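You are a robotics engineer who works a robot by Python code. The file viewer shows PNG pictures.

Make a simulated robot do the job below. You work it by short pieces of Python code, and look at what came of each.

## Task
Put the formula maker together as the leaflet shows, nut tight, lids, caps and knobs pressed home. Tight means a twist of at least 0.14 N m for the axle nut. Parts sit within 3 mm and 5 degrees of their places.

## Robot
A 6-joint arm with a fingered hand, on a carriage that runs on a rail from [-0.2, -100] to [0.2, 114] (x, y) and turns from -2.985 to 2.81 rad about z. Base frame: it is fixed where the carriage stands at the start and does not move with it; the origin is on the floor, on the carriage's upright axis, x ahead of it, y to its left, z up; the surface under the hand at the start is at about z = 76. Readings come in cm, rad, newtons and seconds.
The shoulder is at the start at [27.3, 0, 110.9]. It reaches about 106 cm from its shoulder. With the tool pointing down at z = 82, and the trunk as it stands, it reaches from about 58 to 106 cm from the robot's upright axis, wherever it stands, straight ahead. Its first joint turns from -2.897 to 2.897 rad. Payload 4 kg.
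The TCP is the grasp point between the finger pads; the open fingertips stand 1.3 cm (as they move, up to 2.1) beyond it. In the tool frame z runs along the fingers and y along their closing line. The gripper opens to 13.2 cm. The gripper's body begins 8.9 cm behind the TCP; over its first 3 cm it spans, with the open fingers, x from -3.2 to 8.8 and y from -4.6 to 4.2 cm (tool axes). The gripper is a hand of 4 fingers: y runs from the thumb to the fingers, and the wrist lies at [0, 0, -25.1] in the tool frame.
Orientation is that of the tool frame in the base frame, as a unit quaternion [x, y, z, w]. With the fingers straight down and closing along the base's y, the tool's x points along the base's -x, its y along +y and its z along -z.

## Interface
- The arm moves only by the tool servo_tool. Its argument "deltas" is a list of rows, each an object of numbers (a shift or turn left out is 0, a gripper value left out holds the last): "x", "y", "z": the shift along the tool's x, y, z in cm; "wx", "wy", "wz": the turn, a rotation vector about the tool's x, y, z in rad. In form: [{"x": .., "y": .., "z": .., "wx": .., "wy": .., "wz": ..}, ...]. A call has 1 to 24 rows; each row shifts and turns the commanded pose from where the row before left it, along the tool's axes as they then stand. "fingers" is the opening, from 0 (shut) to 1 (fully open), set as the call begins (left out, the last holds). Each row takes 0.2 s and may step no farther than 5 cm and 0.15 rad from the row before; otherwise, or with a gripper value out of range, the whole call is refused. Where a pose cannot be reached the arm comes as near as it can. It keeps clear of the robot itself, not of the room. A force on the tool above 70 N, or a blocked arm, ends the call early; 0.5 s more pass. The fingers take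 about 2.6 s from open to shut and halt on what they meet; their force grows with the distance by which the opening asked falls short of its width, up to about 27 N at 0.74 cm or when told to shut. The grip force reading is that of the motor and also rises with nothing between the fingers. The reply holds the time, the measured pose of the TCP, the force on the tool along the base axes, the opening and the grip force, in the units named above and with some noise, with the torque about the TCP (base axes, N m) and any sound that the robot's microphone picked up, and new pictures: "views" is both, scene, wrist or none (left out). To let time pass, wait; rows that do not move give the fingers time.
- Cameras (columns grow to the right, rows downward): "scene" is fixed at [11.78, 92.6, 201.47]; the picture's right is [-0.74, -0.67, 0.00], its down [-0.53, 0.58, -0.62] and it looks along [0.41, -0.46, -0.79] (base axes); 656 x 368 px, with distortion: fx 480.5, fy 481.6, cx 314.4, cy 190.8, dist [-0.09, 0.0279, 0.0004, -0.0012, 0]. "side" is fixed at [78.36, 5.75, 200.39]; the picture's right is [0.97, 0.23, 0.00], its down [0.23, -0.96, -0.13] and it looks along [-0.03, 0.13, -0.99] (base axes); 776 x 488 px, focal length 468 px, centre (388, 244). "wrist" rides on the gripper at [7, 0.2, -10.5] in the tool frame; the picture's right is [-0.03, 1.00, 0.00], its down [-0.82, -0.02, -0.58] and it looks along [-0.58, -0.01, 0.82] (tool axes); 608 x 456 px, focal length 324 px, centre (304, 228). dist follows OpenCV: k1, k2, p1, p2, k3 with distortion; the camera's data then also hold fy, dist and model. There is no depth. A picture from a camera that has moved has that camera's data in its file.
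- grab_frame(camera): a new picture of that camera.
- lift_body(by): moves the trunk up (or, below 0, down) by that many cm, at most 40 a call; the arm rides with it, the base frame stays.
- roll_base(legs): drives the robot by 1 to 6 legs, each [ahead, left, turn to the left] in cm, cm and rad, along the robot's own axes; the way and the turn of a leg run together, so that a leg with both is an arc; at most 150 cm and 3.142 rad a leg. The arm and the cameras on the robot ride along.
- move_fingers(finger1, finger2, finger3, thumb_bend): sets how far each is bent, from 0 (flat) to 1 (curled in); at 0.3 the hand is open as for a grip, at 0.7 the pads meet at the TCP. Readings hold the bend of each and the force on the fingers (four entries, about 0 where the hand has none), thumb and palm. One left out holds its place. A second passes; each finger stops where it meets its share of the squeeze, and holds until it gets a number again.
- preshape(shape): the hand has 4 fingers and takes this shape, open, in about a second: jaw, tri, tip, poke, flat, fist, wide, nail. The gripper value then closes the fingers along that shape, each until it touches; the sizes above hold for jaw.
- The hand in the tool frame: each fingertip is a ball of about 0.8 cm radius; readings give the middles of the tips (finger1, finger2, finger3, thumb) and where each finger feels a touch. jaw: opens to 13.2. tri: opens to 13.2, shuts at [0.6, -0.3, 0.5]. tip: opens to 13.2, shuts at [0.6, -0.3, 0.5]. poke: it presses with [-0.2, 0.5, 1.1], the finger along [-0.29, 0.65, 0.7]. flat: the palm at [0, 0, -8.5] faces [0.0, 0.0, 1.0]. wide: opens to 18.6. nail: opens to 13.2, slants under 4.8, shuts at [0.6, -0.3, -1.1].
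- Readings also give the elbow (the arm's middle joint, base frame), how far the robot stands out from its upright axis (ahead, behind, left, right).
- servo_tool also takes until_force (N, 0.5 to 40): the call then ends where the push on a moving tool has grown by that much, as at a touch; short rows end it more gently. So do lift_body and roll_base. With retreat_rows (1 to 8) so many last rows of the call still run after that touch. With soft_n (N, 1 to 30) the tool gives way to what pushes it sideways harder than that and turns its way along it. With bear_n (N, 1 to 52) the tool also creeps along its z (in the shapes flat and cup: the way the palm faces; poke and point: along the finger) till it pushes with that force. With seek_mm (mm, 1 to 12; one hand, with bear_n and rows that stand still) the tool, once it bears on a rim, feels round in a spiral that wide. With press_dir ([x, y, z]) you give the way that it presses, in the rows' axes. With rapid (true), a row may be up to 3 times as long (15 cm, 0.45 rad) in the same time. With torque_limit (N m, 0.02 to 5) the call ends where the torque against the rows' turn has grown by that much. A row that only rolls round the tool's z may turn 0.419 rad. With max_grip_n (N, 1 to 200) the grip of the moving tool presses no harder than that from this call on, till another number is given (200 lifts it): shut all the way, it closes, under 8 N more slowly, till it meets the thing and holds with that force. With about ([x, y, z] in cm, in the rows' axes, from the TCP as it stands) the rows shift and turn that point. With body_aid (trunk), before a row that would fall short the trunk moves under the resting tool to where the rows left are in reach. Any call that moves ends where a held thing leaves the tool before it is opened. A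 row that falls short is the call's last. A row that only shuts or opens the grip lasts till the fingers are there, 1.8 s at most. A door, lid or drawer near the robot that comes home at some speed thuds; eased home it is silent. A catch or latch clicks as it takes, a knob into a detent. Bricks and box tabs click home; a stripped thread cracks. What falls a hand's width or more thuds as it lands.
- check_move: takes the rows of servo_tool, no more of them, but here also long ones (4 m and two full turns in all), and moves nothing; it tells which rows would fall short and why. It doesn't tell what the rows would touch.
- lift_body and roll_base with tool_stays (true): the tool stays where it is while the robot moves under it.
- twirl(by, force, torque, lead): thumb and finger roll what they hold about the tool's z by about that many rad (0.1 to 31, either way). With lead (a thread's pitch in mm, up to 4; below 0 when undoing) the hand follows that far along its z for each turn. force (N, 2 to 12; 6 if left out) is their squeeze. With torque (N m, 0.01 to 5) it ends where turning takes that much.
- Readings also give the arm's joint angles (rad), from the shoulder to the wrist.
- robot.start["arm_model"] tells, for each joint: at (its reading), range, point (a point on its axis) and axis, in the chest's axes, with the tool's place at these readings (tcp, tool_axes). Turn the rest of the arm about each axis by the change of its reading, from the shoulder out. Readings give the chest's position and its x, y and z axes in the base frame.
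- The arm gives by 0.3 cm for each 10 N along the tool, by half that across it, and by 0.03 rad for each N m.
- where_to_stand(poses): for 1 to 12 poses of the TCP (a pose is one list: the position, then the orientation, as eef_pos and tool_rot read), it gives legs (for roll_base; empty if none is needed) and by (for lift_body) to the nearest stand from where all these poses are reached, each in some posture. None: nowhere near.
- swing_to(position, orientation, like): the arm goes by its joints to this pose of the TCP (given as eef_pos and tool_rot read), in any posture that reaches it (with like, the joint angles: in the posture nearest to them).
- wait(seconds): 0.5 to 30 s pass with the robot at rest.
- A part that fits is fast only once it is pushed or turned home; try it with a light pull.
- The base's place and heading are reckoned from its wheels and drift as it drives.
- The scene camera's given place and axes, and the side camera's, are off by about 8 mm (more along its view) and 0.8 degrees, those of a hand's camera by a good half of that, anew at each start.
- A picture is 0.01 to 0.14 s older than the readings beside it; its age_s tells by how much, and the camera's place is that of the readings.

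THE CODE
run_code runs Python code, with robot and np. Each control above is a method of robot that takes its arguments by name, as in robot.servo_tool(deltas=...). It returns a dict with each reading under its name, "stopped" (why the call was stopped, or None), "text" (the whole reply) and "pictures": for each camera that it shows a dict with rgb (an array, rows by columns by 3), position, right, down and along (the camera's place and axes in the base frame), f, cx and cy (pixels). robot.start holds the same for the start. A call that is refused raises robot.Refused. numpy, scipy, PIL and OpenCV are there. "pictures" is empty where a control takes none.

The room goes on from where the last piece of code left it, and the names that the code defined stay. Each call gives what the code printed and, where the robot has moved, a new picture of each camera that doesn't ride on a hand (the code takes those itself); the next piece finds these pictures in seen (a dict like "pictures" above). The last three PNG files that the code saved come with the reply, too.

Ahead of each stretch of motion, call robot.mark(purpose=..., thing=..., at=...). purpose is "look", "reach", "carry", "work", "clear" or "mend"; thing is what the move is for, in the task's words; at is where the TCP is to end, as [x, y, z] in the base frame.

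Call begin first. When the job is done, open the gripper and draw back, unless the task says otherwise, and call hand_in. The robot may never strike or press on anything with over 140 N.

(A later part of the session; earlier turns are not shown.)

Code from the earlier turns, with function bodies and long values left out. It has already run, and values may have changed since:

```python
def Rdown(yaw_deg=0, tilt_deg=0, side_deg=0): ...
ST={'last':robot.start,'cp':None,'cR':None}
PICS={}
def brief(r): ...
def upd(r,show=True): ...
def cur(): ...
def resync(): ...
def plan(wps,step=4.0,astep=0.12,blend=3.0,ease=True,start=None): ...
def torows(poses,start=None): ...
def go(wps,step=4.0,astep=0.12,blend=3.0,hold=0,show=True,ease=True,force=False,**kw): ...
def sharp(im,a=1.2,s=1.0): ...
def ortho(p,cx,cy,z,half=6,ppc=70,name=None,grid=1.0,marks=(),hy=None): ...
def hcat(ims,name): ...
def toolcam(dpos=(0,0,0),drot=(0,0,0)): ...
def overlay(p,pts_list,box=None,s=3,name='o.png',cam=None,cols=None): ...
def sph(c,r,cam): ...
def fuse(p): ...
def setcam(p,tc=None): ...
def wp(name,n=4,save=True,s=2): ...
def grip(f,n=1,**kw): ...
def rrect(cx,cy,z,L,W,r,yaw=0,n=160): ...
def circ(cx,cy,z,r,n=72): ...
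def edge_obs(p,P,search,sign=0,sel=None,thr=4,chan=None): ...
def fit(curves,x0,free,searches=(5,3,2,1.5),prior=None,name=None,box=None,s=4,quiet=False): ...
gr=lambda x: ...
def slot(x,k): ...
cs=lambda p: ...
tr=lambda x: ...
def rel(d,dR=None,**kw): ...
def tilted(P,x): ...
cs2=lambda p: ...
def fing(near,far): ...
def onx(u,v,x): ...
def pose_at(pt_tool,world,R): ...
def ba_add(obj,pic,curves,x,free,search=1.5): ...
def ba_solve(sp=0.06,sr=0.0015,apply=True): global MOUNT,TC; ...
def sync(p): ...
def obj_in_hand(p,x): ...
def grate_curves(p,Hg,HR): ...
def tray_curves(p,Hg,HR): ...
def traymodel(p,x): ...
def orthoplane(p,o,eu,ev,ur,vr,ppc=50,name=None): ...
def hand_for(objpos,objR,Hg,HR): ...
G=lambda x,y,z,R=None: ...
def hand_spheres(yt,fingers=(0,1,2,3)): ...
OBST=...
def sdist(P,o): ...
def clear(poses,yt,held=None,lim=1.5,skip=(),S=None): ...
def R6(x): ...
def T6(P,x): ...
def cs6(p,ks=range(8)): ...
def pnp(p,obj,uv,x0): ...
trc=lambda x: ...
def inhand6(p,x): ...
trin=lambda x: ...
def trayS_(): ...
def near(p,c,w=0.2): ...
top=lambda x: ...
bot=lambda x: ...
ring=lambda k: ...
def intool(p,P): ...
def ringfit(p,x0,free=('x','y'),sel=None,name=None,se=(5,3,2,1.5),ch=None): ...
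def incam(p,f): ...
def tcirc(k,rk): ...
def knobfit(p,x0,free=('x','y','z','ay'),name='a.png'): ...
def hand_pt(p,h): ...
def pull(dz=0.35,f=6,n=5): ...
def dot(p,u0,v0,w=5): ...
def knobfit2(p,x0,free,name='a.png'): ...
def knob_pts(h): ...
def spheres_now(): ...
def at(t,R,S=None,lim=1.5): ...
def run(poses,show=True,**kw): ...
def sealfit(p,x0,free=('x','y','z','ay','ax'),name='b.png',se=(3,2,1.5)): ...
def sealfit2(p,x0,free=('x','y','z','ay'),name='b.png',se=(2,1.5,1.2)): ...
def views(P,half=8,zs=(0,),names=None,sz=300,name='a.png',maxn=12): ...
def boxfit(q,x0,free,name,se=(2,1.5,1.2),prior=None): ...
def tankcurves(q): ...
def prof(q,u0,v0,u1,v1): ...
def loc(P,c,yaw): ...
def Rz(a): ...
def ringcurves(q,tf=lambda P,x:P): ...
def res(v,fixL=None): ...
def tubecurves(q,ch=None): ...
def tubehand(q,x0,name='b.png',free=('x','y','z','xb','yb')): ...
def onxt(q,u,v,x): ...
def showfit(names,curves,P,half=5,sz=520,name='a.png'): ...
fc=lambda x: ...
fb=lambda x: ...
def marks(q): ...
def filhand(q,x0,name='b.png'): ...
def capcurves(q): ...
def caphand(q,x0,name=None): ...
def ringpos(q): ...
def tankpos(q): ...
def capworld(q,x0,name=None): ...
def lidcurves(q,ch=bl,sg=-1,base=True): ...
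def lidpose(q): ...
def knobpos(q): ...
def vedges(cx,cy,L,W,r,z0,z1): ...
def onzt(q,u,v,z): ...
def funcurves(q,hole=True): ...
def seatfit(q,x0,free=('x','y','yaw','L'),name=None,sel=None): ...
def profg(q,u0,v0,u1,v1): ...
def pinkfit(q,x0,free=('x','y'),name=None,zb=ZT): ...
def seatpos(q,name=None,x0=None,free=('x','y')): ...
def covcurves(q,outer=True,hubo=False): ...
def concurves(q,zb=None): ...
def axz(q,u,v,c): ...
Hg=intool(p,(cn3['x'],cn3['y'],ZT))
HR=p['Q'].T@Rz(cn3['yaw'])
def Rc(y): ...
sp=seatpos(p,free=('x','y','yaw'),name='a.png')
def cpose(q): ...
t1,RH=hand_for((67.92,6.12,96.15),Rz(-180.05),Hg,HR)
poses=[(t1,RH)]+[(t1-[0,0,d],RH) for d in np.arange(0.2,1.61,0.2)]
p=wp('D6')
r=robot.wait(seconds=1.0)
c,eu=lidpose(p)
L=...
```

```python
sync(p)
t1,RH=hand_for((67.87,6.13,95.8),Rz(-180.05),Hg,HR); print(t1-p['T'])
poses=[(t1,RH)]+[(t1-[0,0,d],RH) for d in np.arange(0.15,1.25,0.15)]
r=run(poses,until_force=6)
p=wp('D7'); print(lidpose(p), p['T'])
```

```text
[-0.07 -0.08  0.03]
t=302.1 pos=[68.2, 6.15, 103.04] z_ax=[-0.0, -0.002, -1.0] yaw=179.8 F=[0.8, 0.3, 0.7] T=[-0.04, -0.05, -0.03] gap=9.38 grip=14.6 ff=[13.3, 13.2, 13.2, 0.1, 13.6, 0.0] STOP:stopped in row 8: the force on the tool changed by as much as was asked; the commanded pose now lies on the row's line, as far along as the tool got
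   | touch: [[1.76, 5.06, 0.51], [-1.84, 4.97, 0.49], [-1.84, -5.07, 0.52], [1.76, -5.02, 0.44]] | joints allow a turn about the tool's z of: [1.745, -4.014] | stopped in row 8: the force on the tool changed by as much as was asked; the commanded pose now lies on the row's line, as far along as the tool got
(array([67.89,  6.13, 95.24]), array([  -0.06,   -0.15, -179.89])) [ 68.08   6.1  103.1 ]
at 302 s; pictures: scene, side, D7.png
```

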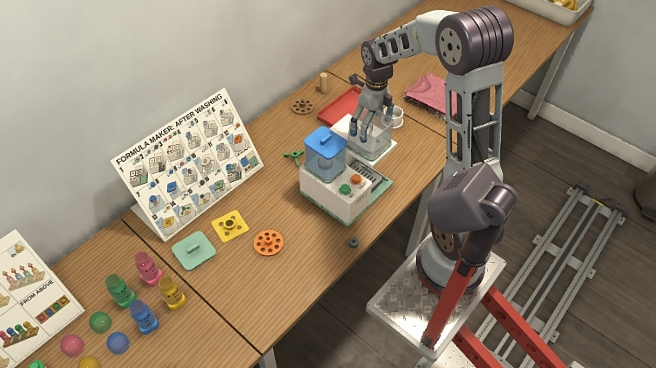

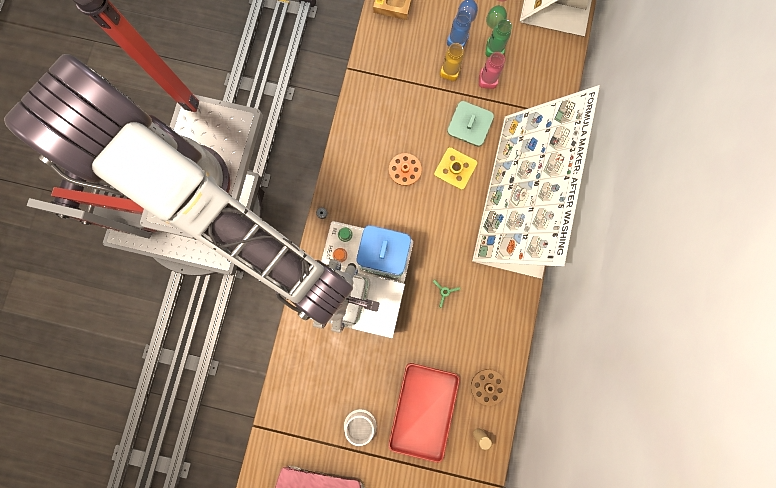

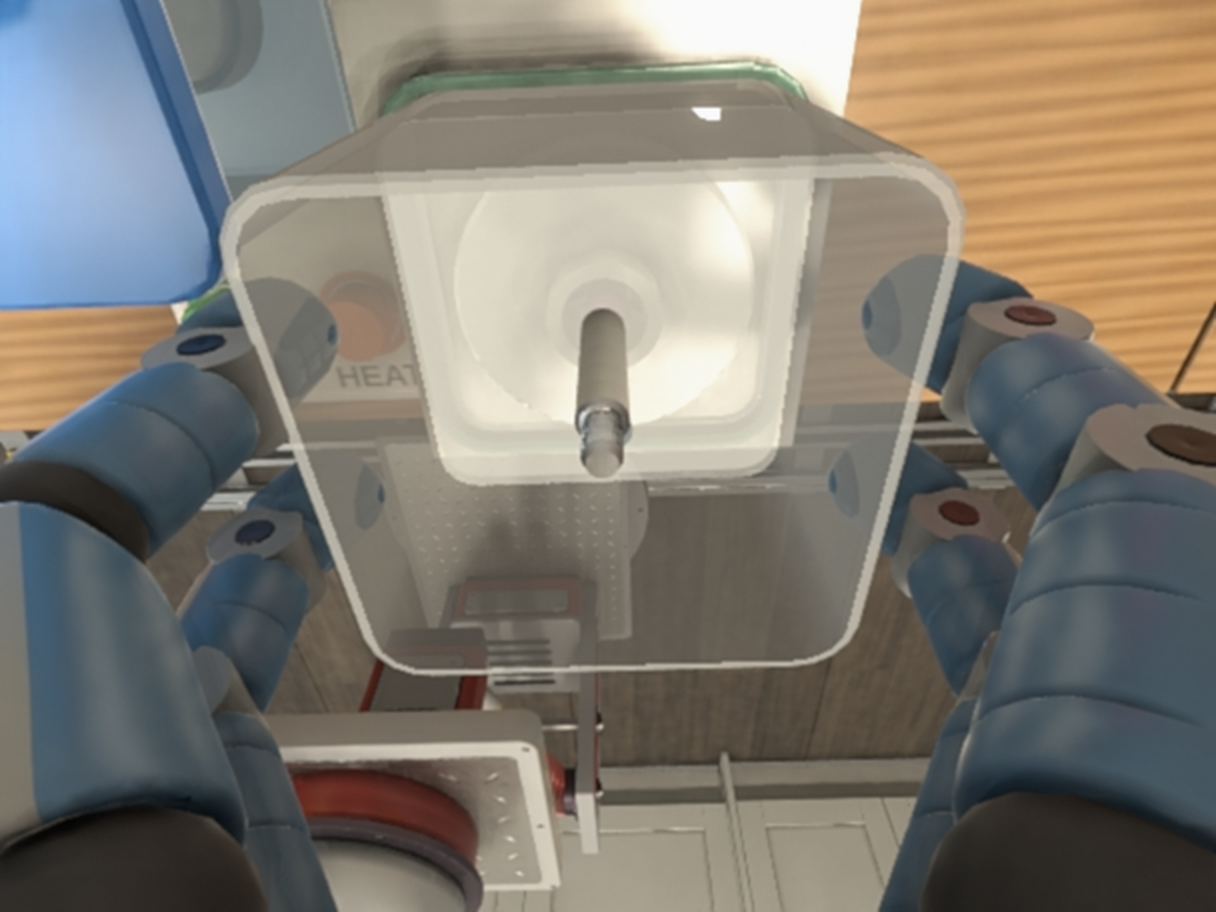

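```python
robot.mark(purpose='work',thing='powder container',at=[68.1,6.1,103.0])
r=robot.servo_tool(deltas=[dict(z=0.1)]*8,until_force=12); upd(r); resync()
p=wp('D8',save=False); print(lidpose(p), p['T'])
c,eu=lidpose(p)
L=[rrect(sp['x'],sp['y'],95.88,10.8,10.8,1.7,0),rrect(c[0],c[1],c[2],10.05,10.05,1.27,eu[2]),rrect(c[0],c[1],c[2]+9.5,10.05,10.05,1.27,eu[2])]
overlay(p,L,(90,10,520,350),3.2,'a.png')
```

```text
t=303.9 pos=[68.19, 6.13, 103.03] z_ax=[0.004, -0.004, -1.0] yaw=179.7 F=[0.7, 0.5, 1.3] T=[0.01, -0.04, -0.04] gap=9.35 grip=14.2 ff=[13.3, 13.4, 13.8, 0.0, 13.9, 0.1] STOP:stopped in row 7: the force on the tool changed by as much as was asked; the commanded pose now lies on the row's line, as far along as the tool got
   | touch: [[1.77, 4.9, 0.49], [-1.81, 5.04, 0.52], [-1.83, -4.96, 0.53], [1.79, -4.96, 0.48]] | joints allow a turn about the tool's z of: [1.745, -4.014] | stopped in row 7: the force on the tool changed by as much as was asked; the commanded pose now lies on the row's line, as far along as the tool got
(array([67.9 ,  6.09, 95.25]), array([ -0.03,   0.08, 179.97])) [ 68.06   6.06 103.11]
at 304 s; pictures: scene, side, a.png
```

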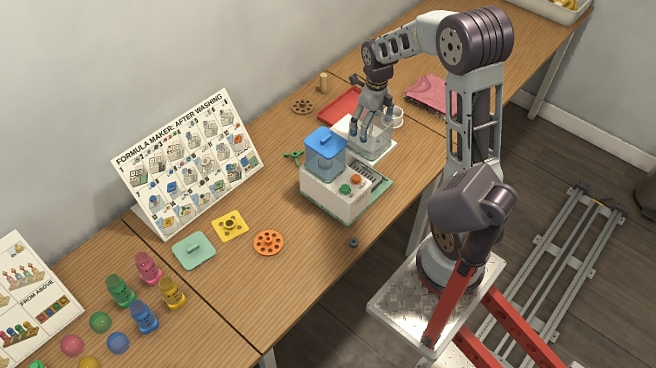

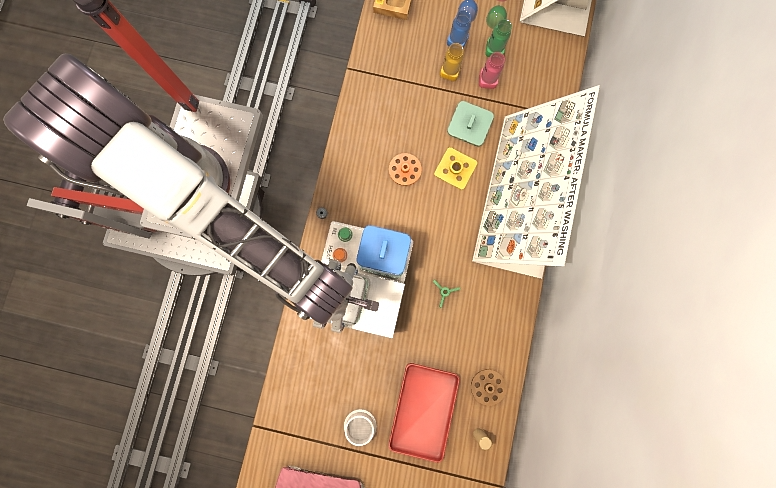

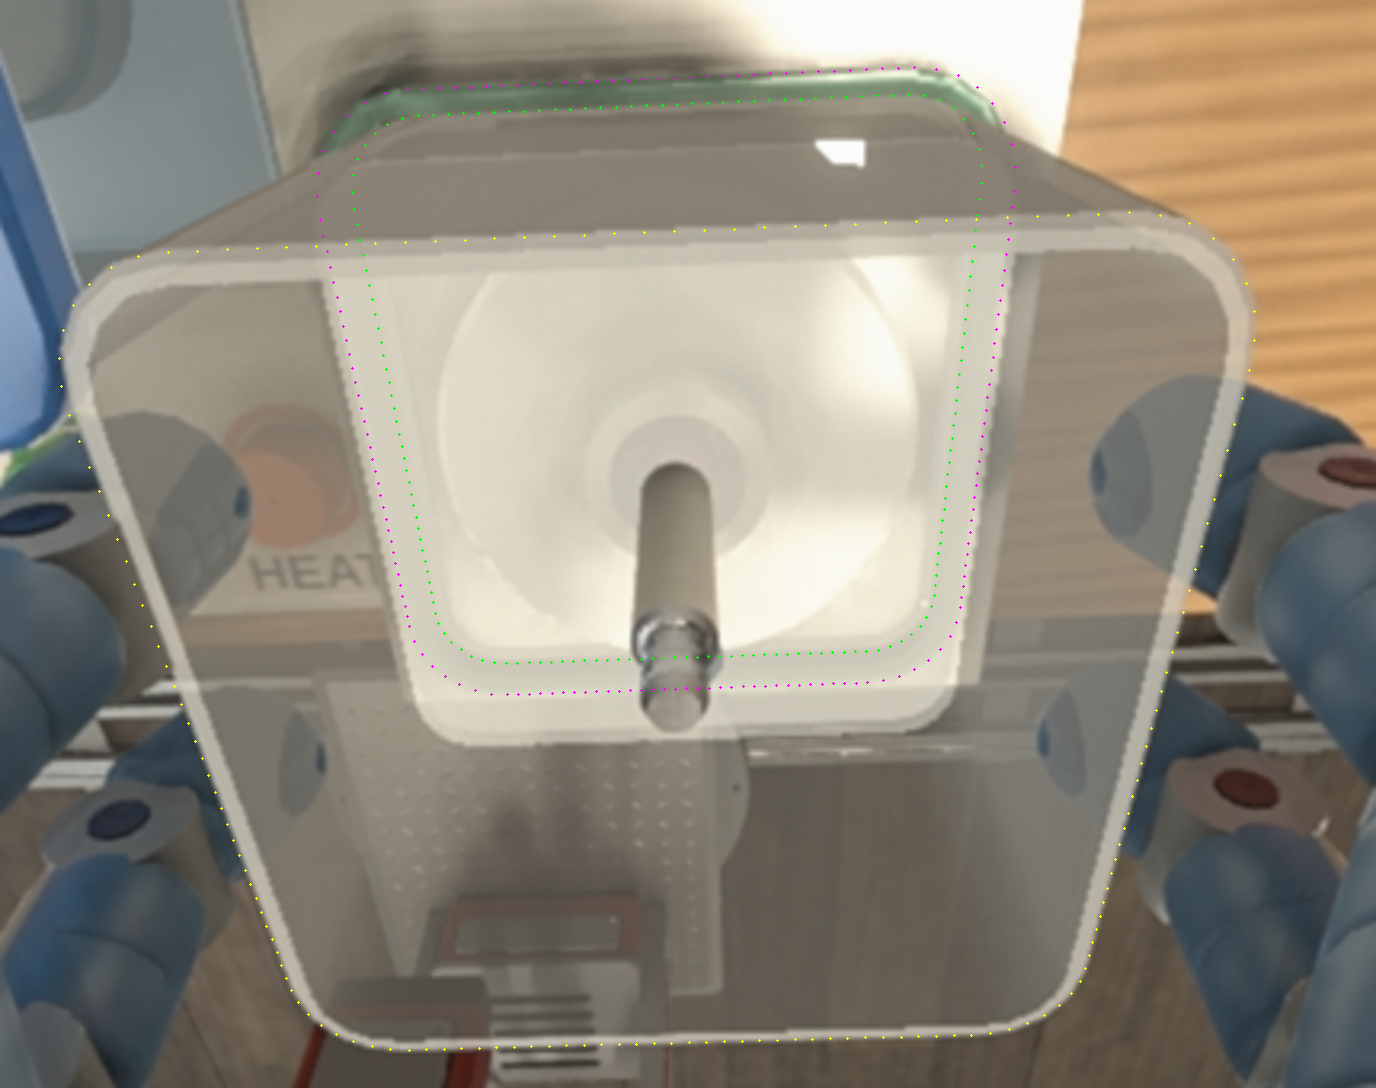

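```python
CON=dict(x=67.92,y=6.1,zb=95.25)
OBST['container']=('b',(62.85,72.95),(1.05,11.15),(95.2,104.75))
views([74.9,43.8,77.5],half=6,sz=290,name='a.png',names=['T1','T2','T3','D1','D2','D3','B1','F1','F3','F4','U4','K4','g1','g2','g3','t1','t2','m1'])
views([88.3,47.5,77.5],half=7.5,sz=290,name='b.png',names=['T1','T2','T3','D1','D2','D3','B1','B2','B3','F1','F3','F4','U4','K4','g1','g2','g3','t1','t2','L1','L2'])
```

```text
11
10
at 304 s; pictures: a.png, b.png
```

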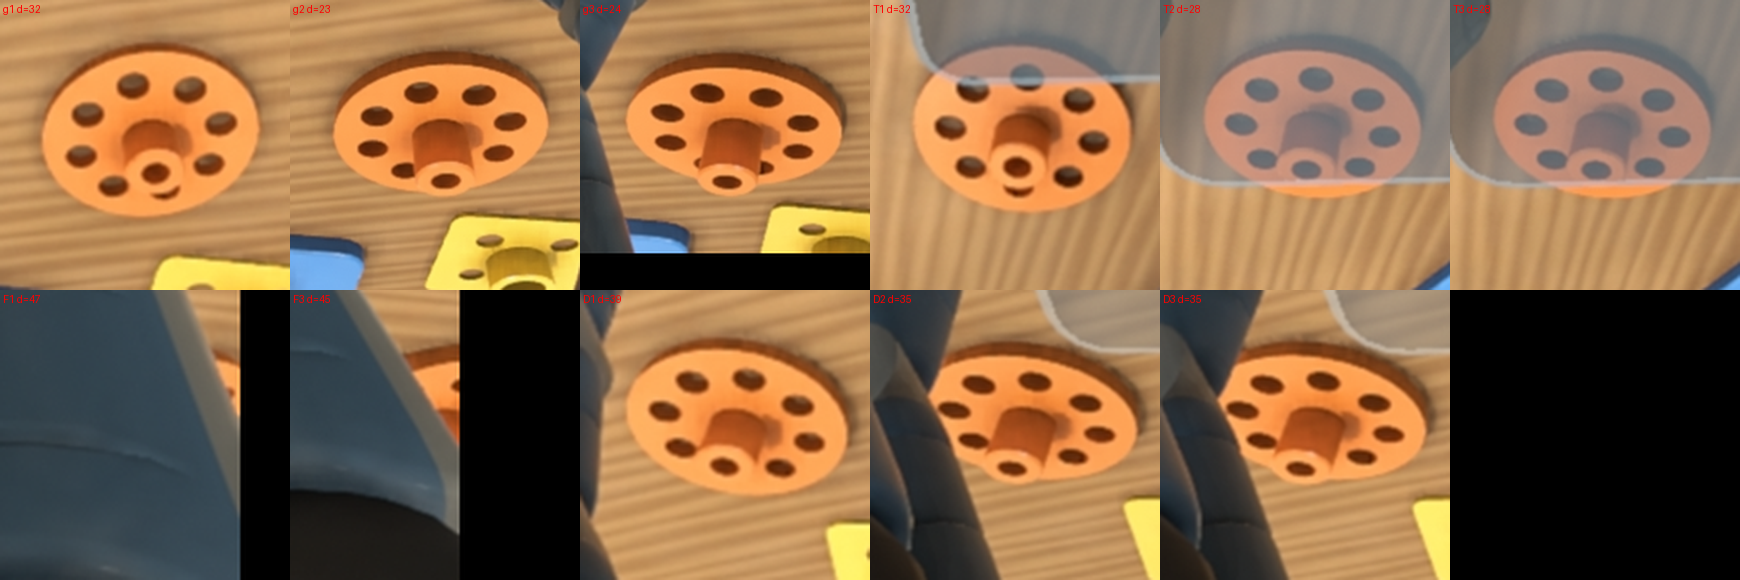

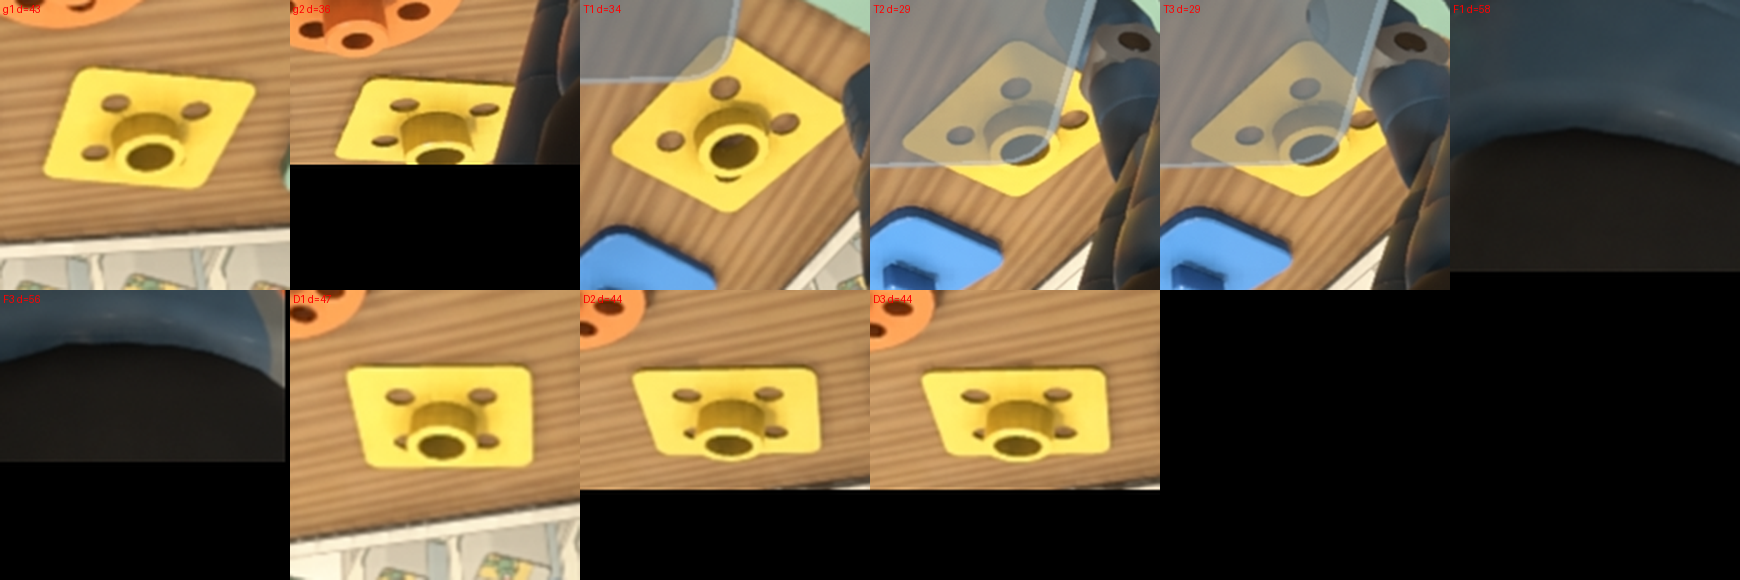

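```python
def wheelcurves(q):
    cs=[dict(p=q,f=lambda x:circ(x['x'],x['y'],x['zd'],x['R']),sel=near(q,1,0.3),sign=-1,thr=4),
        dict(p=q,f=lambda x:circ(x['x'],x['y'],x['zd'],x['R']),sel=lambda P,x:near(q,-1,-0.1)(P,x)&~near(q,-1,0.9)(P,x),chan=[1,0,-1],sign=-1,thr=4),
        dict(p=q,f=lambda x:circ(x['x'],x['y'],x['zh'],x['r']),sel=near(q,1,0.2),sign=-1,thr=4),
        dict(p=q,f=lambda x:circ(x['x'],x['y'],x['zh'],x['rb']),sign=1,thr=4),
        dict(p=q,f=lambda x:circ(x['x'],x['y'],x['zd'],x['r']),sel=near(q,1,0.3),sign=1,thr=4)]
    return cs
w0=dict(x=74.9,y=43.8,zd=76.95,R=4.3,zh=79.2,r=1.15,rb=0.55)
cs=sum([wheelcurves(PICS[k]) for k in ['g1','g2','T1','D1']],[])
w1=fit(cs,w0,list(w0),(5,3,2,1.5),name='a.png')
```

```text
{'x': 75.07, 'y': 44.021, 'zd': 76.933, 'R': 4.517, 'zh': 78.914, 'r': 1.184, 'rb': 0.556} n [29, 28, 31, 72, 27, 29, 27, 5, 72, 29, 29, 28, 32, 72, 29, 29, 28, 29, 72, 29] med 0.22
at 304 s; pictures: a.png
```

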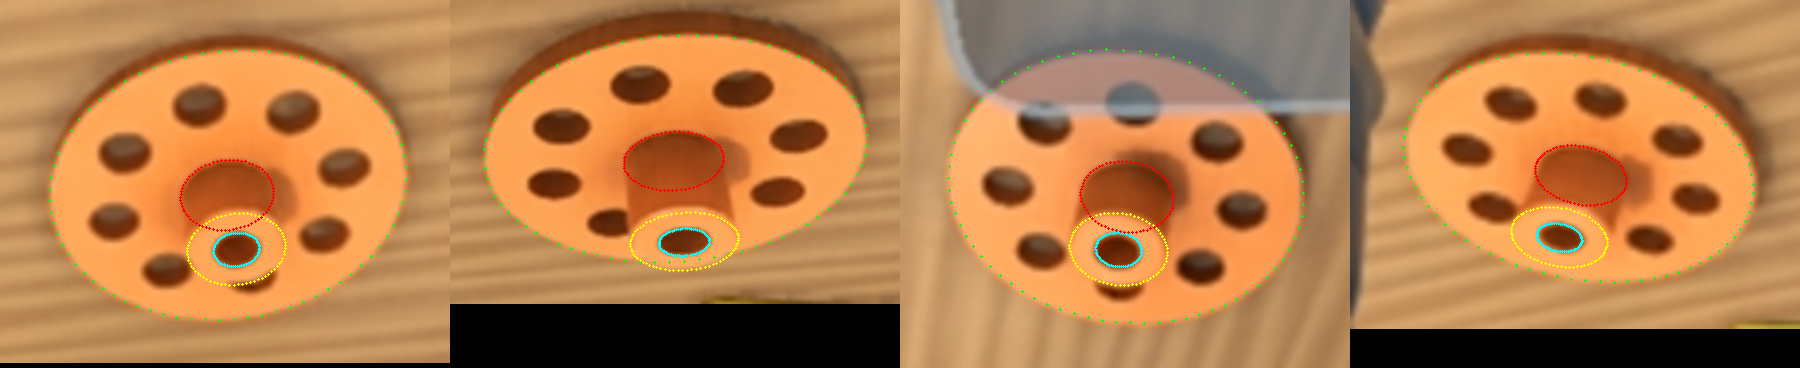

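```python
yel=[0.3,1,-1.0]
def platecurves(q):
    return [dict(p=q,f=lambda x:rrect(x['x'],x['y'],x['zd'],x['L'],x['L'],x['rc'],x['yaw']),chan=[0,1,-0.5],sign=-1,thr=4),
        dict(p=q,f=lambda x:circ(x['x'],x['y'],x['zh'],x['r']),sel=near(q,1,0.2),sign=-1,thr=4),
        dict(p=q,f=lambda x:circ(x['x'],x['y'],x['zh'],x['rb']),sign=1,thr=4),
        dict(p=q,f=lambda x:circ(x['x'],x['y'],x['zd'],x['r']),sel=near(q,1,0.3),sign=1,thr=4)]
y0=dict(x=88.4,y=47.6,zd=76.5,L=9.2,rc=0.9,yaw=-15,zh=78.3,r=1.8,rb=1.25)
cs=sum([platecurves(PICS[k]) for k in ['g1','T1','D1','D3']],[])
y1=fit(cs,y0,list(y0),(5,3,2,1.5),name='a.png')
```

```text
{'x': 88.602, 'y': 47.615, 'zd': 76.467, 'L': 9.235, 'rc': 0.862, 'yaw': -15.259, 'zh': 77.914, 'r': 1.784, 'rb': 1.203} n [160, 31, 72, 29, 155, 32, 72, 24, 160, 32, 72, 29, 150, 29, 72, 27] med 0.3
at 304 s; pictures: a.png
```

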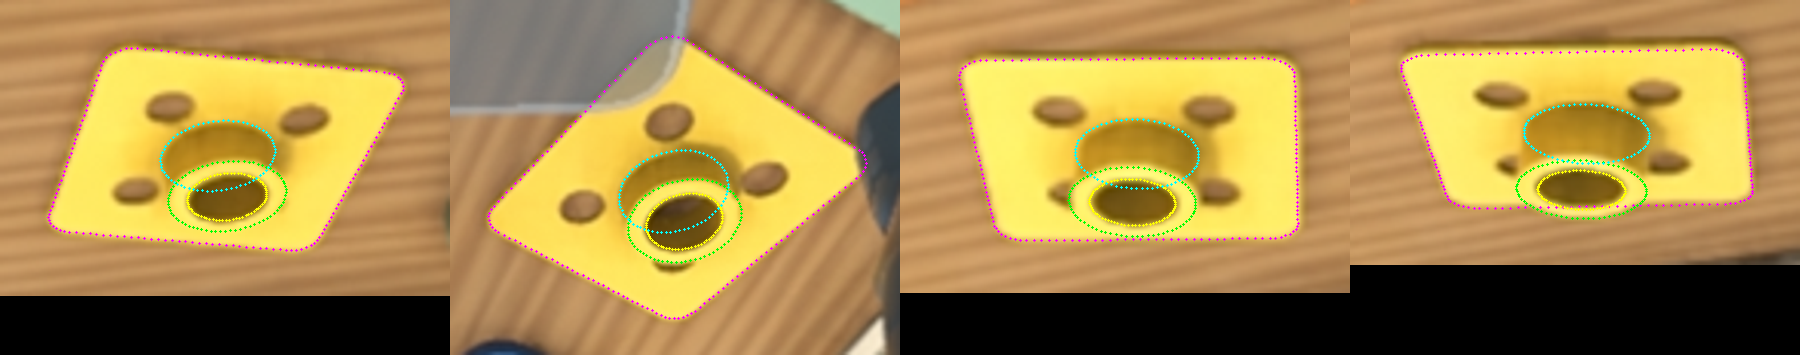

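```python
NP=(1.82,0,0.5)
sync(p); t0,R0=cur()
robot.mark(purpose='clear',thing='powder container',at=[68.1,6.1,107.6])
poses=[(t0,R0),(t0+[0,0,1.5],R0),(t0+[0,0,4.5],R0)]
r=robot.servo_tool(deltas=torows(poses),fingers=0.88); upd(r); assert not r['stopped']; ST['cp'],ST['cR']=poses[-1]
RW=Rdown(-180,10)
tW,_=pose_at(NP,(w1['x'],w1['y'],82.0),RW); print(tW)
poses=plan([((70,18,109.5),Rdown(-180,3)),((72.5,36,103),Rdown(-180,7)),(tW+[0,-0.5,6],RW),(tW,RW)],step=[4,4.5,4.5,3],blend=[6,9,3])
c=clear(poses,2.8,lim=1.0); c2=clear(poses[:6],6.6,lim=1.0); assert not c and not c2
robot.mark(purpose='reach',thing='orange wheel',at=[float(tW[0]),float(tW[1]),78.3])
r=run(poses,fingers=0.3)
p=wp('O1')
```

```text
t=306.2 pos=[68.25, 6.15, 107.4] z_ax=[0.004, -0.004, -1.0] yaw=179.7 F=[0.0, -0.4, -0.6] T=[0.04, 0.01, 0.03] gap=11.58 grip=0.1 ff=[0.1, 0.0, 0.0, 0.1, 0.0, 0.1]
   | joints allow a turn about the tool's z of: [1.745, -4.014]
[73.36 44.02 82.81]
clearance 14 rows {}
clearance 6 rows {}
t=309.5 pos=[73.31, 43.96, 82.77] z_ax=[-0.175, 0.002, -0.985] yaw=179.8 F=[0.7, -0.8, 0.5] T=[0.02, -0.05, 0.03] gap=3.94 grip=0.2 ff=[0.0, 0.1, 0.0, 0.0, 0.0, 0.0]
   | joints allow a turn about the tool's z of: [1.047, -4.712]
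at 310 s; pictures: scene, side, O1.png
```

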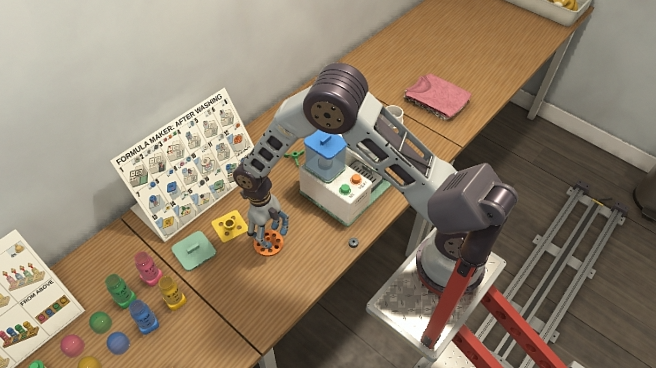

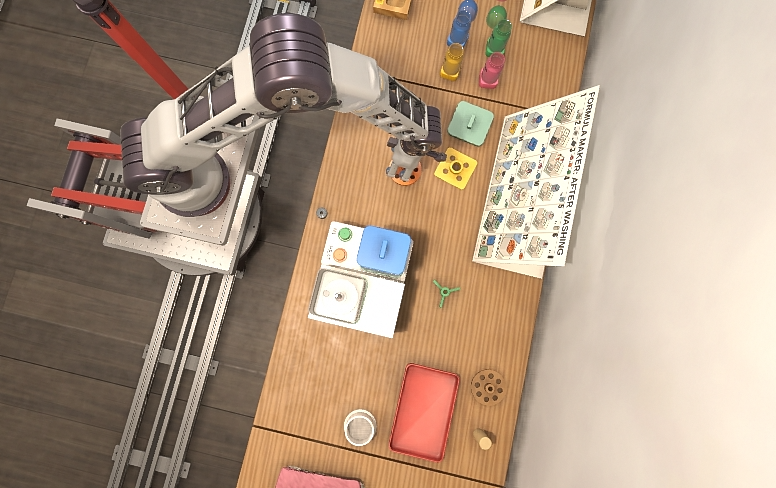

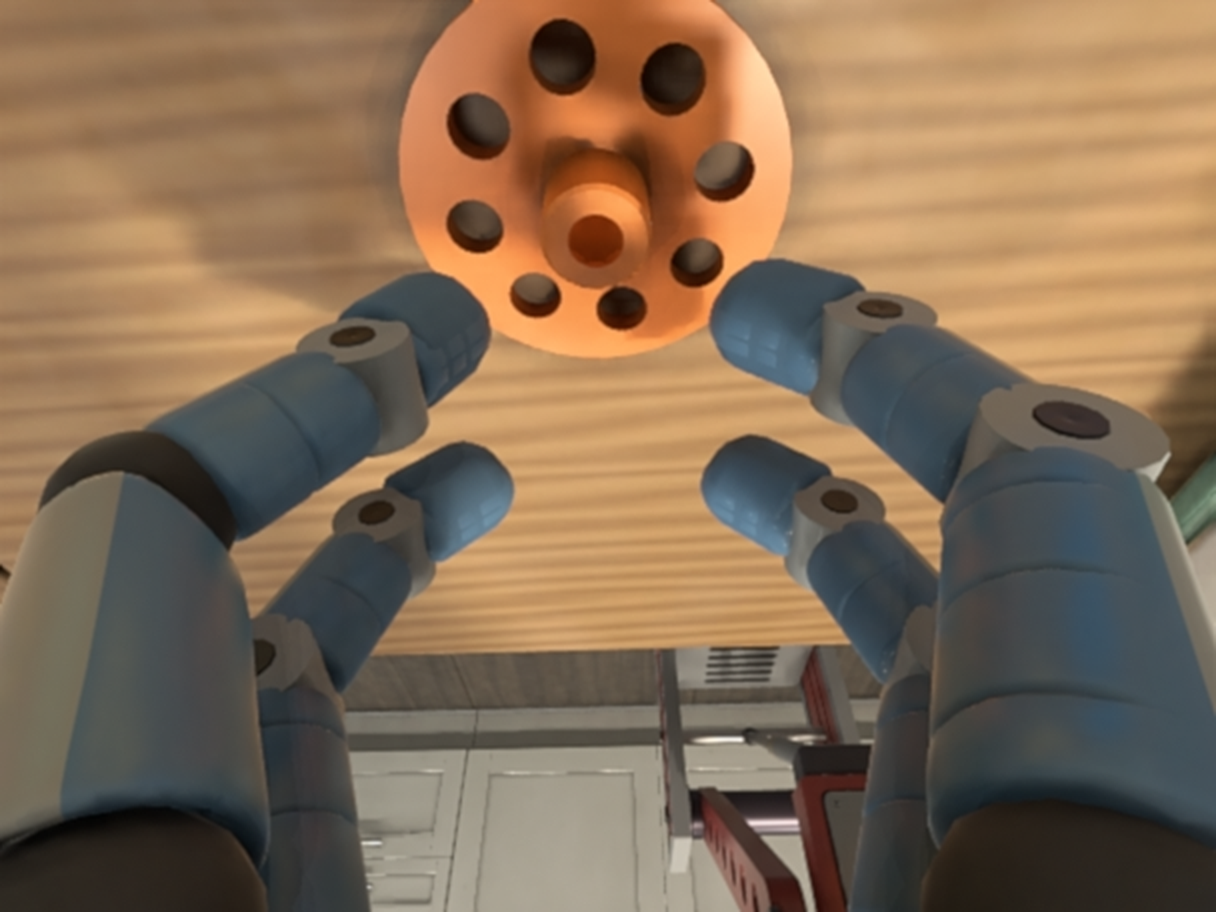

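```python
def wheelc2(q):
    return [dict(p=q,f=lambda x:circ(x['x'],x['y'],x['zd'],x['R']),chan=[1,-1,0],sign=-1,thr=4),
        dict(p=q,f=lambda x:circ(x['x'],x['y'],x['zh'],x['rb']),chan=[0,1,0.5],sign=1,thr=4),
        dict(p=q,f=lambda x:circ(x['x'],x['y'],x['zh'],x['r']),sel=near(q,1,0.5),chan=[0,1,0.5],sign=-1,thr=4)]
w2=fit(wheelc2(p),w1,['x','y','zd','zh','r','rb'],(6,3,2,1.5),name='a.png'); print(p['T'],hand_pt(p,NP)); print(ST['last']['fingertips'])
```

```text
{'x': 74.903, 'y': 44.018, 'zd': 76.87, 'zh': 78.842, 'r': 1.242, 'rb': 0.593} n [47, 72, 22] med 0.11
[73.23 43.95 82.8 ] [74.94 43.95 81.99]
[[1.82, 2.68, 0.42], [-1.81, 2.79, 0.48], [-1.79, -2.73, 0.49], [1.79, -2.68, 0.52]]
at 310 s; pictures: a.png
```

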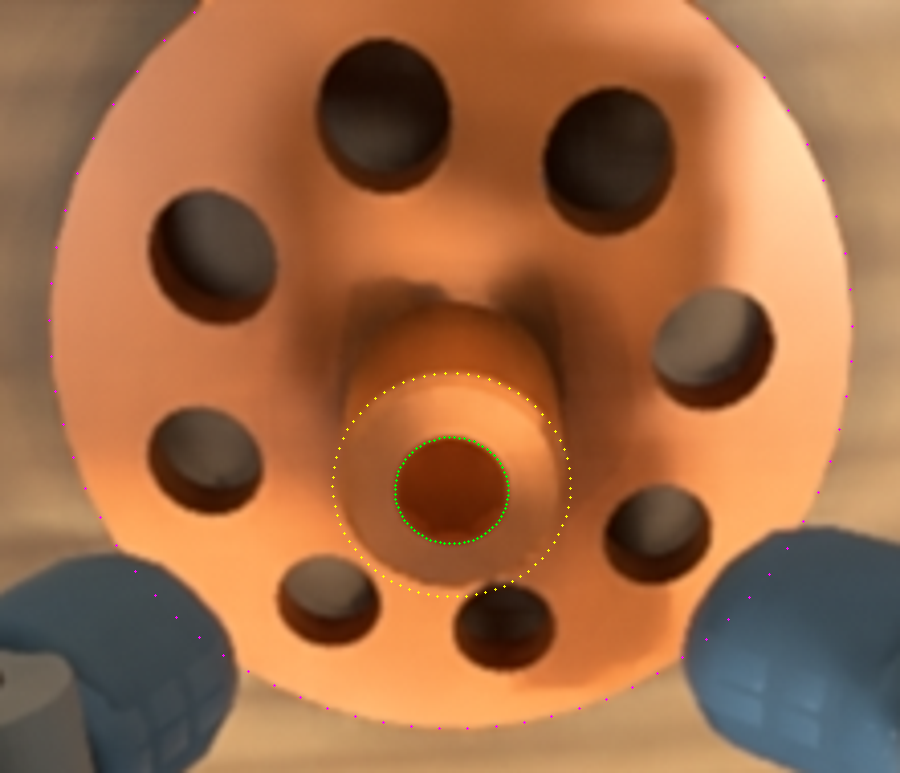

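```python
sync(p)
tW,_=pose_at(NP,(w2['x'],w2['y'],78.15),RW)
r=go([(tW,RW)],step=1.6)
p=wp('O2',save=False)
w3=fit(wheelc2(p)[:2],w2,['x','y'],(4,3,2,1.5),name='a.png'); print(hand_pt(p,NP),intool(p,(w3['x'],w3['y'],78.15)))
```

```text
t=310.5 pos=[73.32, 43.96, 78.89] z_ax=[-0.175, -0.0, -0.985] yaw=-179.8 F=[0.7, 0.0, -0.3] T=[-0.02, -0.02, 0.01] gap=3.94 grip=0.1 ff=[0.0, 0.0, 0.1, 0.0, 0.1, 0.1]
   | joints allow a turn about the tool's z of: [1.047, -4.712]
{'x': 74.879, 'y': 44.023} n [46, 72] med 0.12
[74.95 43.96 78.06] [ 1.73 -0.06  0.42]
at 310 s; pictures: scene, side, a.png
```

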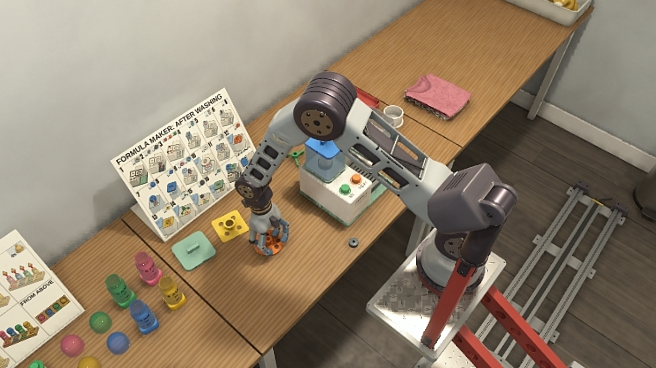

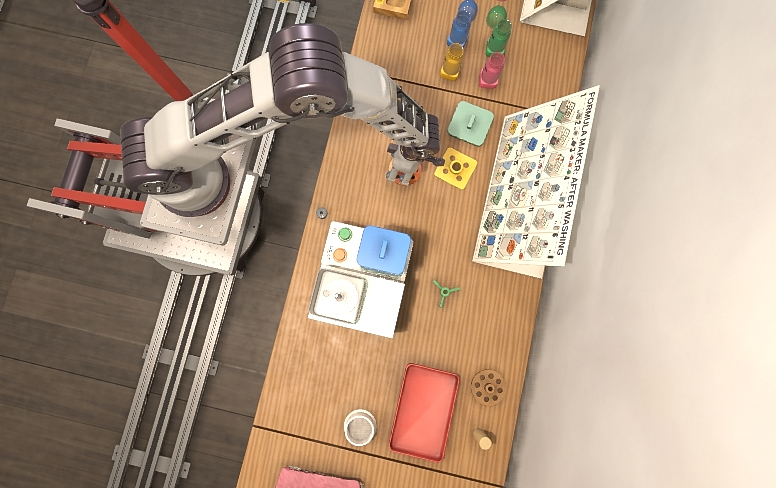

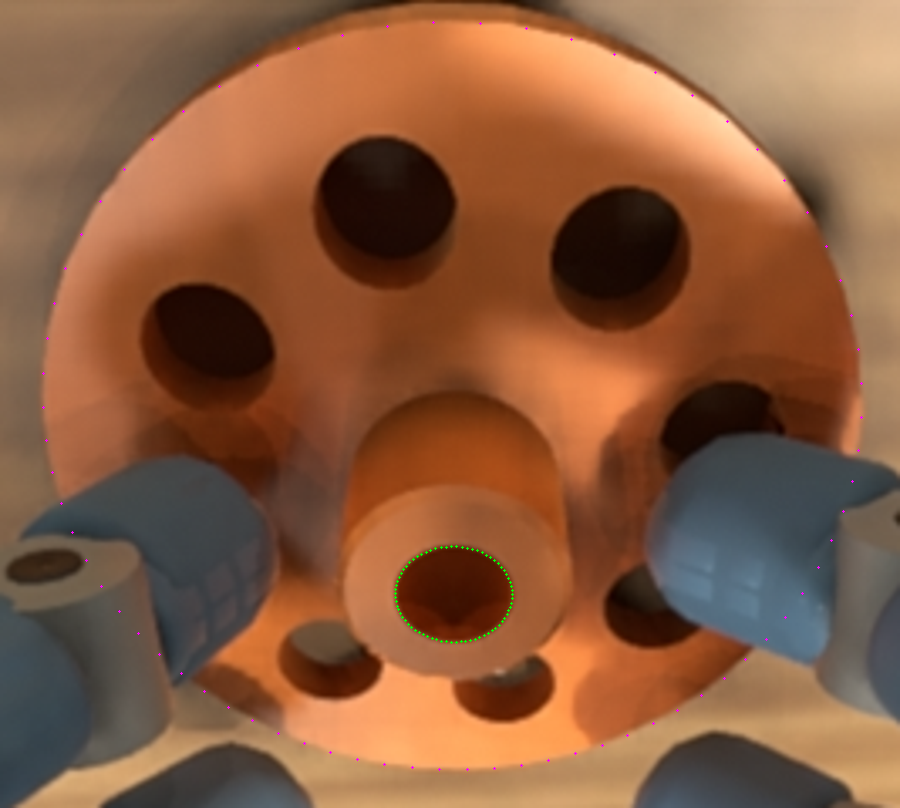

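```python
r=grip(0.0,n=2,max_grip_n=7)
p=wp('O3')
w3=fit(wheelc2(p)[:2],w3,['x','y'],(4,3,2,1.5),name='a.png'); print(hand_pt(p,NP),intool(p,(w3['x'],w3['y'],78.15))); print(r['fingertips'])
```

```text
t=312.2 pos=[73.34, 43.96, 78.94] z_ax=[-0.173, -0.0, -0.985] yaw=-179.8 F=[-0.6, 1.0, 0.2] T=[-0.02, 0.01, 0.0] gap=1.27 grip=0.5 ff=[0.1, 0.0, 0.1, 0.1, 0.1, 0.0]
   | mean force: [0.31, 0.07, 0.02] | joints allow a turn about the tool's z of: [1.047, -4.712]
{'x': 74.886, 'y': 43.769} n [40, 72] med 0.16
[74.99 43.96 78.14] [1.71 0.19 0.5 ]
[[1.85, 2.17, 0.52], [-1.75, 0.99, 0.56], [-1.76, -0.67, 0.56], [1.82, -1.86, 0.64]]
at 312 s; pictures: scene, side, O3.png, a.png
```

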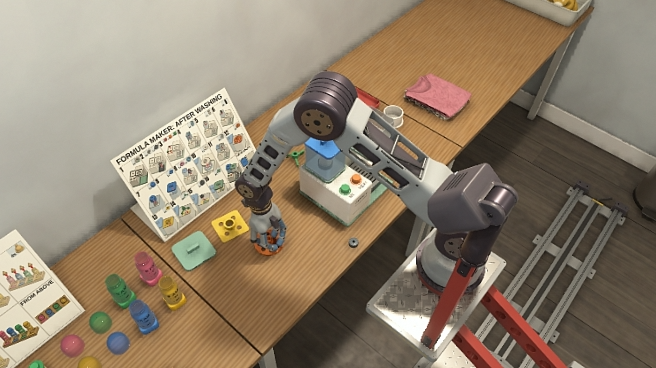

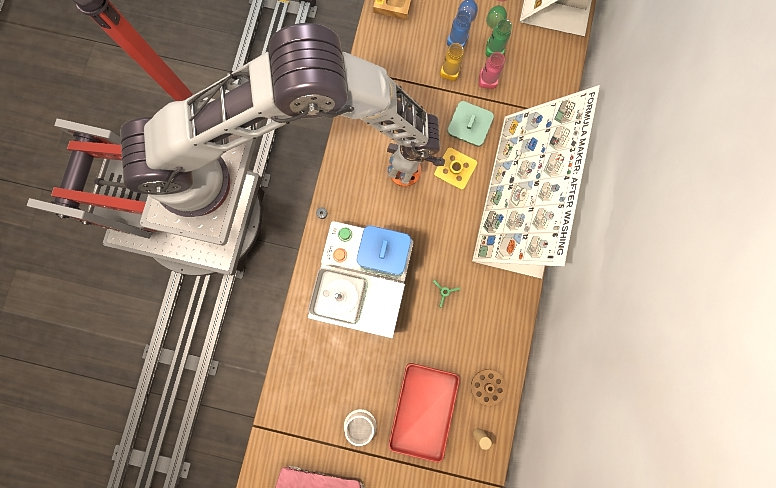

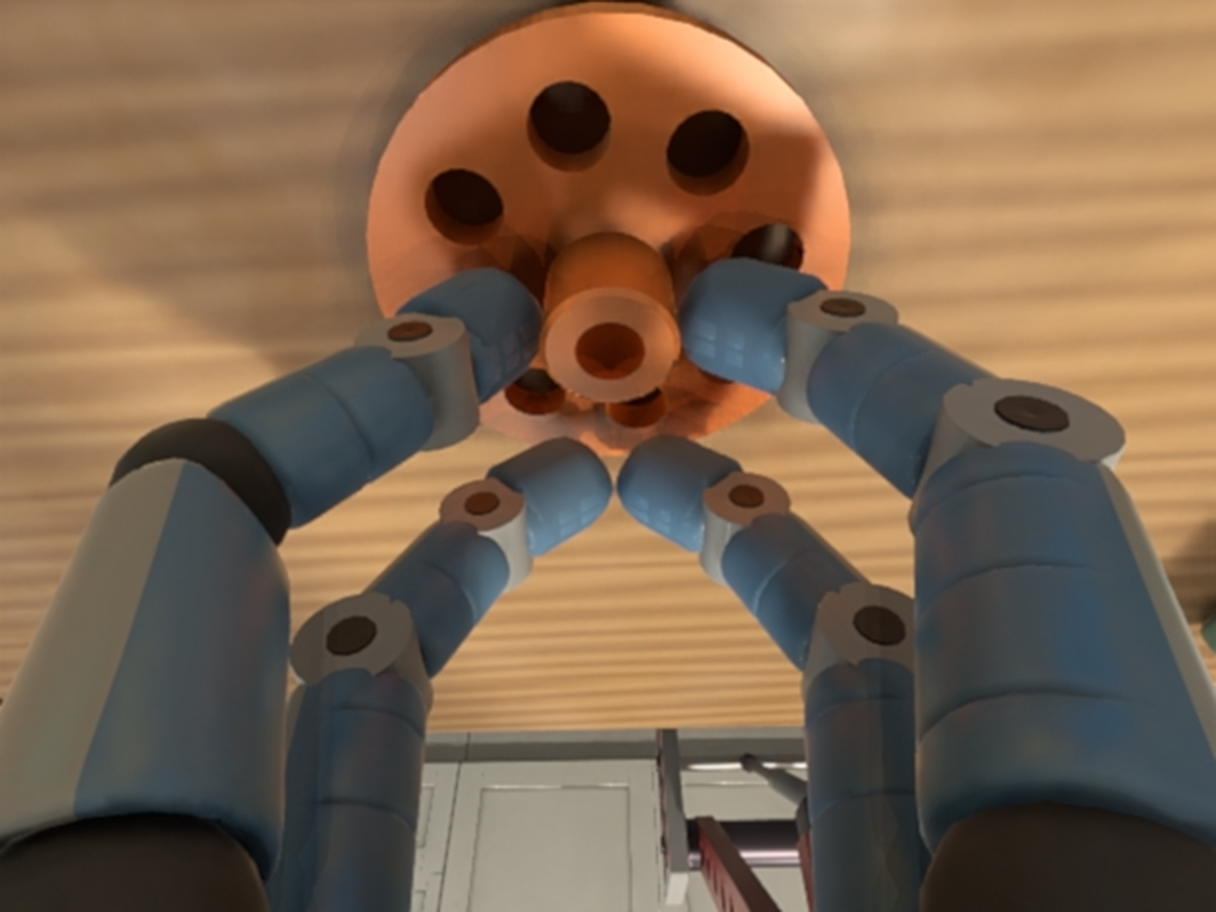

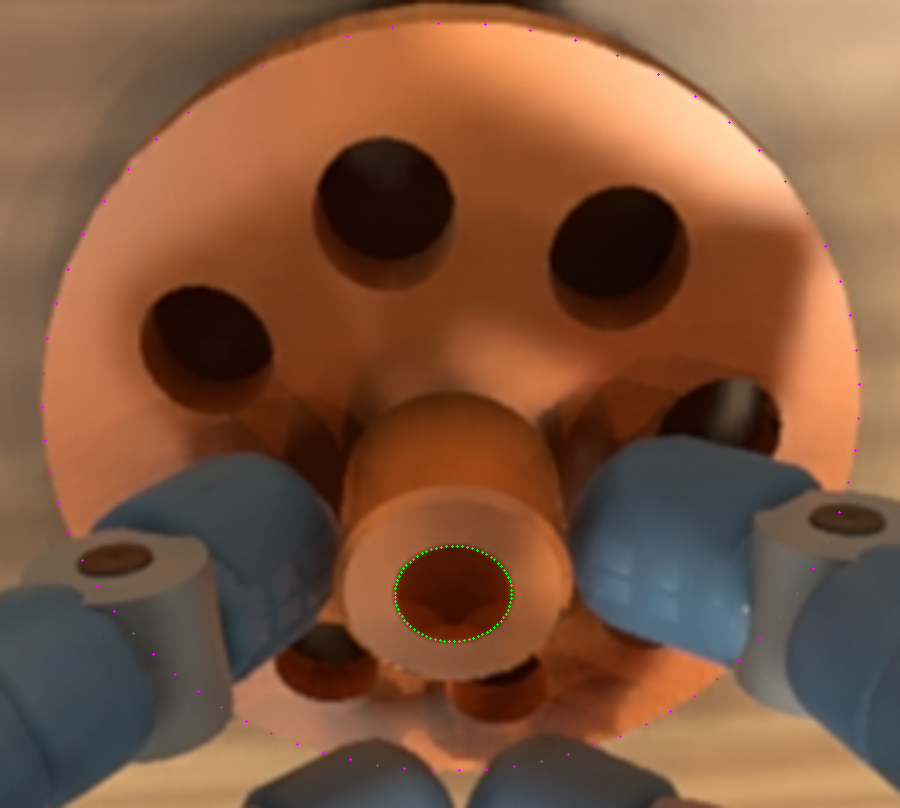

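```python
r=robot.wait(seconds=0.8); upd(r); print(r['fingertips'])
```

```text
t=313.0 pos=[73.34, 43.96, 78.94] z_ax=[-0.173, -0.0, -0.985] yaw=-179.8 F=[1.6, 0.2, 1.0] T=[-0.02, -0.02, 0.02] gap=1.04 grip=7.1 ff=[5.2, 0.0, 0.0, 0.0, 5.2, 0.0]
   | mean force: [0.07, -0.19, 0.08] | touch: [[1.87, 1.32, 0.48], -, -, [1.74, -0.98, 0.53]]
[[1.8, 1.87, 0.55], [-1.83, 0.79, 0.57], [-1.8, -0.4, 0.45], [1.76, -1.44, 0.49]]
at 313 s; pictures: scene, side
```

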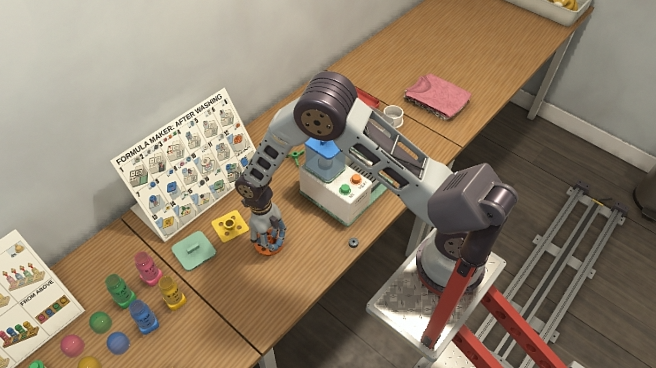

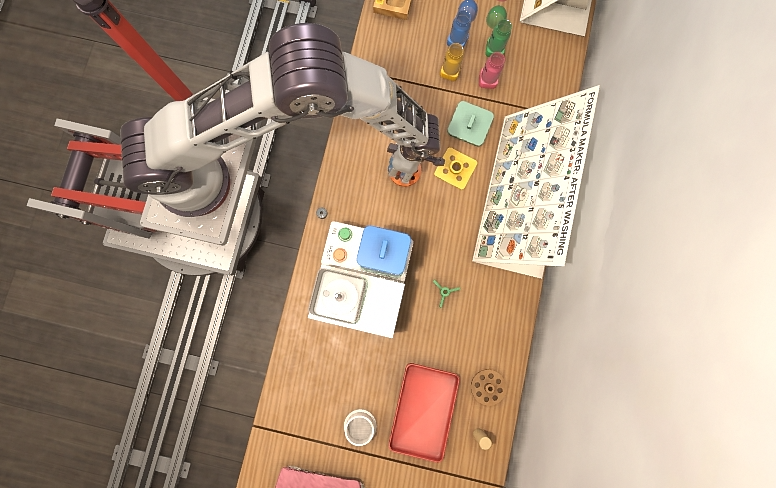

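```python
p=wp('O4',save=False)
w3=fit(wheelc2(p)[:2],w3,['x','y'],(4,3,2,1.5))
zb=w3['zd']-0.68
Hg=intool(p,(w3['x'],w3['y'],zb)); HR=p['Q'].T@np.eye(3); print(Hg,zb)
WH=dict(hd=0.68,hh=w3['zh']-zb,R=w3['R'],rb=w3['rb'])
heldW=np.c_[circ(0,0,0.3,4.3,24)@HR.T+Hg,np.zeros(24)+0.35]
sync(p); t0,R0=cur()
tH,RH=hand_for((CON['x'],CON['y'],106.3),np.eye(3),Hg,HR)
poses=plan([(t0+[0,0,3],R0),((71.5,35,106),R0),(tH+[0.5,6,5.5],R0),(tH,R0)],step=[1.5,4,4,2.5],blend=[1.5,10,4])
c=clear(poses[2:],1.9,held=heldW,lim=1.2); assert not c
robot.mark(purpose='carry',thing='orange wheel',at=[float(tH[0]),float(tH[1]),103.3])
r=run(poses)
p=wp('O5')
```

```text
{'x': 74.876, 'y': 43.744} n [36, 72] med 0.19
[2.04 0.22 2.43] 76.19045460963765
clearance 17 rows {}
t=317.3 pos=[66.35, 6.37, 109.04] z_ax=[-0.173, 0.002, -0.985] yaw=-179.8 F=[0.2, -1.0, -0.7] T=[0.01, 0.01, 0.02] gap=1.03 grip=6.9 ff=[5.8, 0.0, 0.1, 0.1, 5.8, 0.0]
   | touch: [[1.8, 1.39, 0.57], -, -, [1.78, -0.99, 0.48]] | joints allow a turn about the tool's z of: [1.745, -4.189]
at 317 s; pictures: scene, side, O5.png
```

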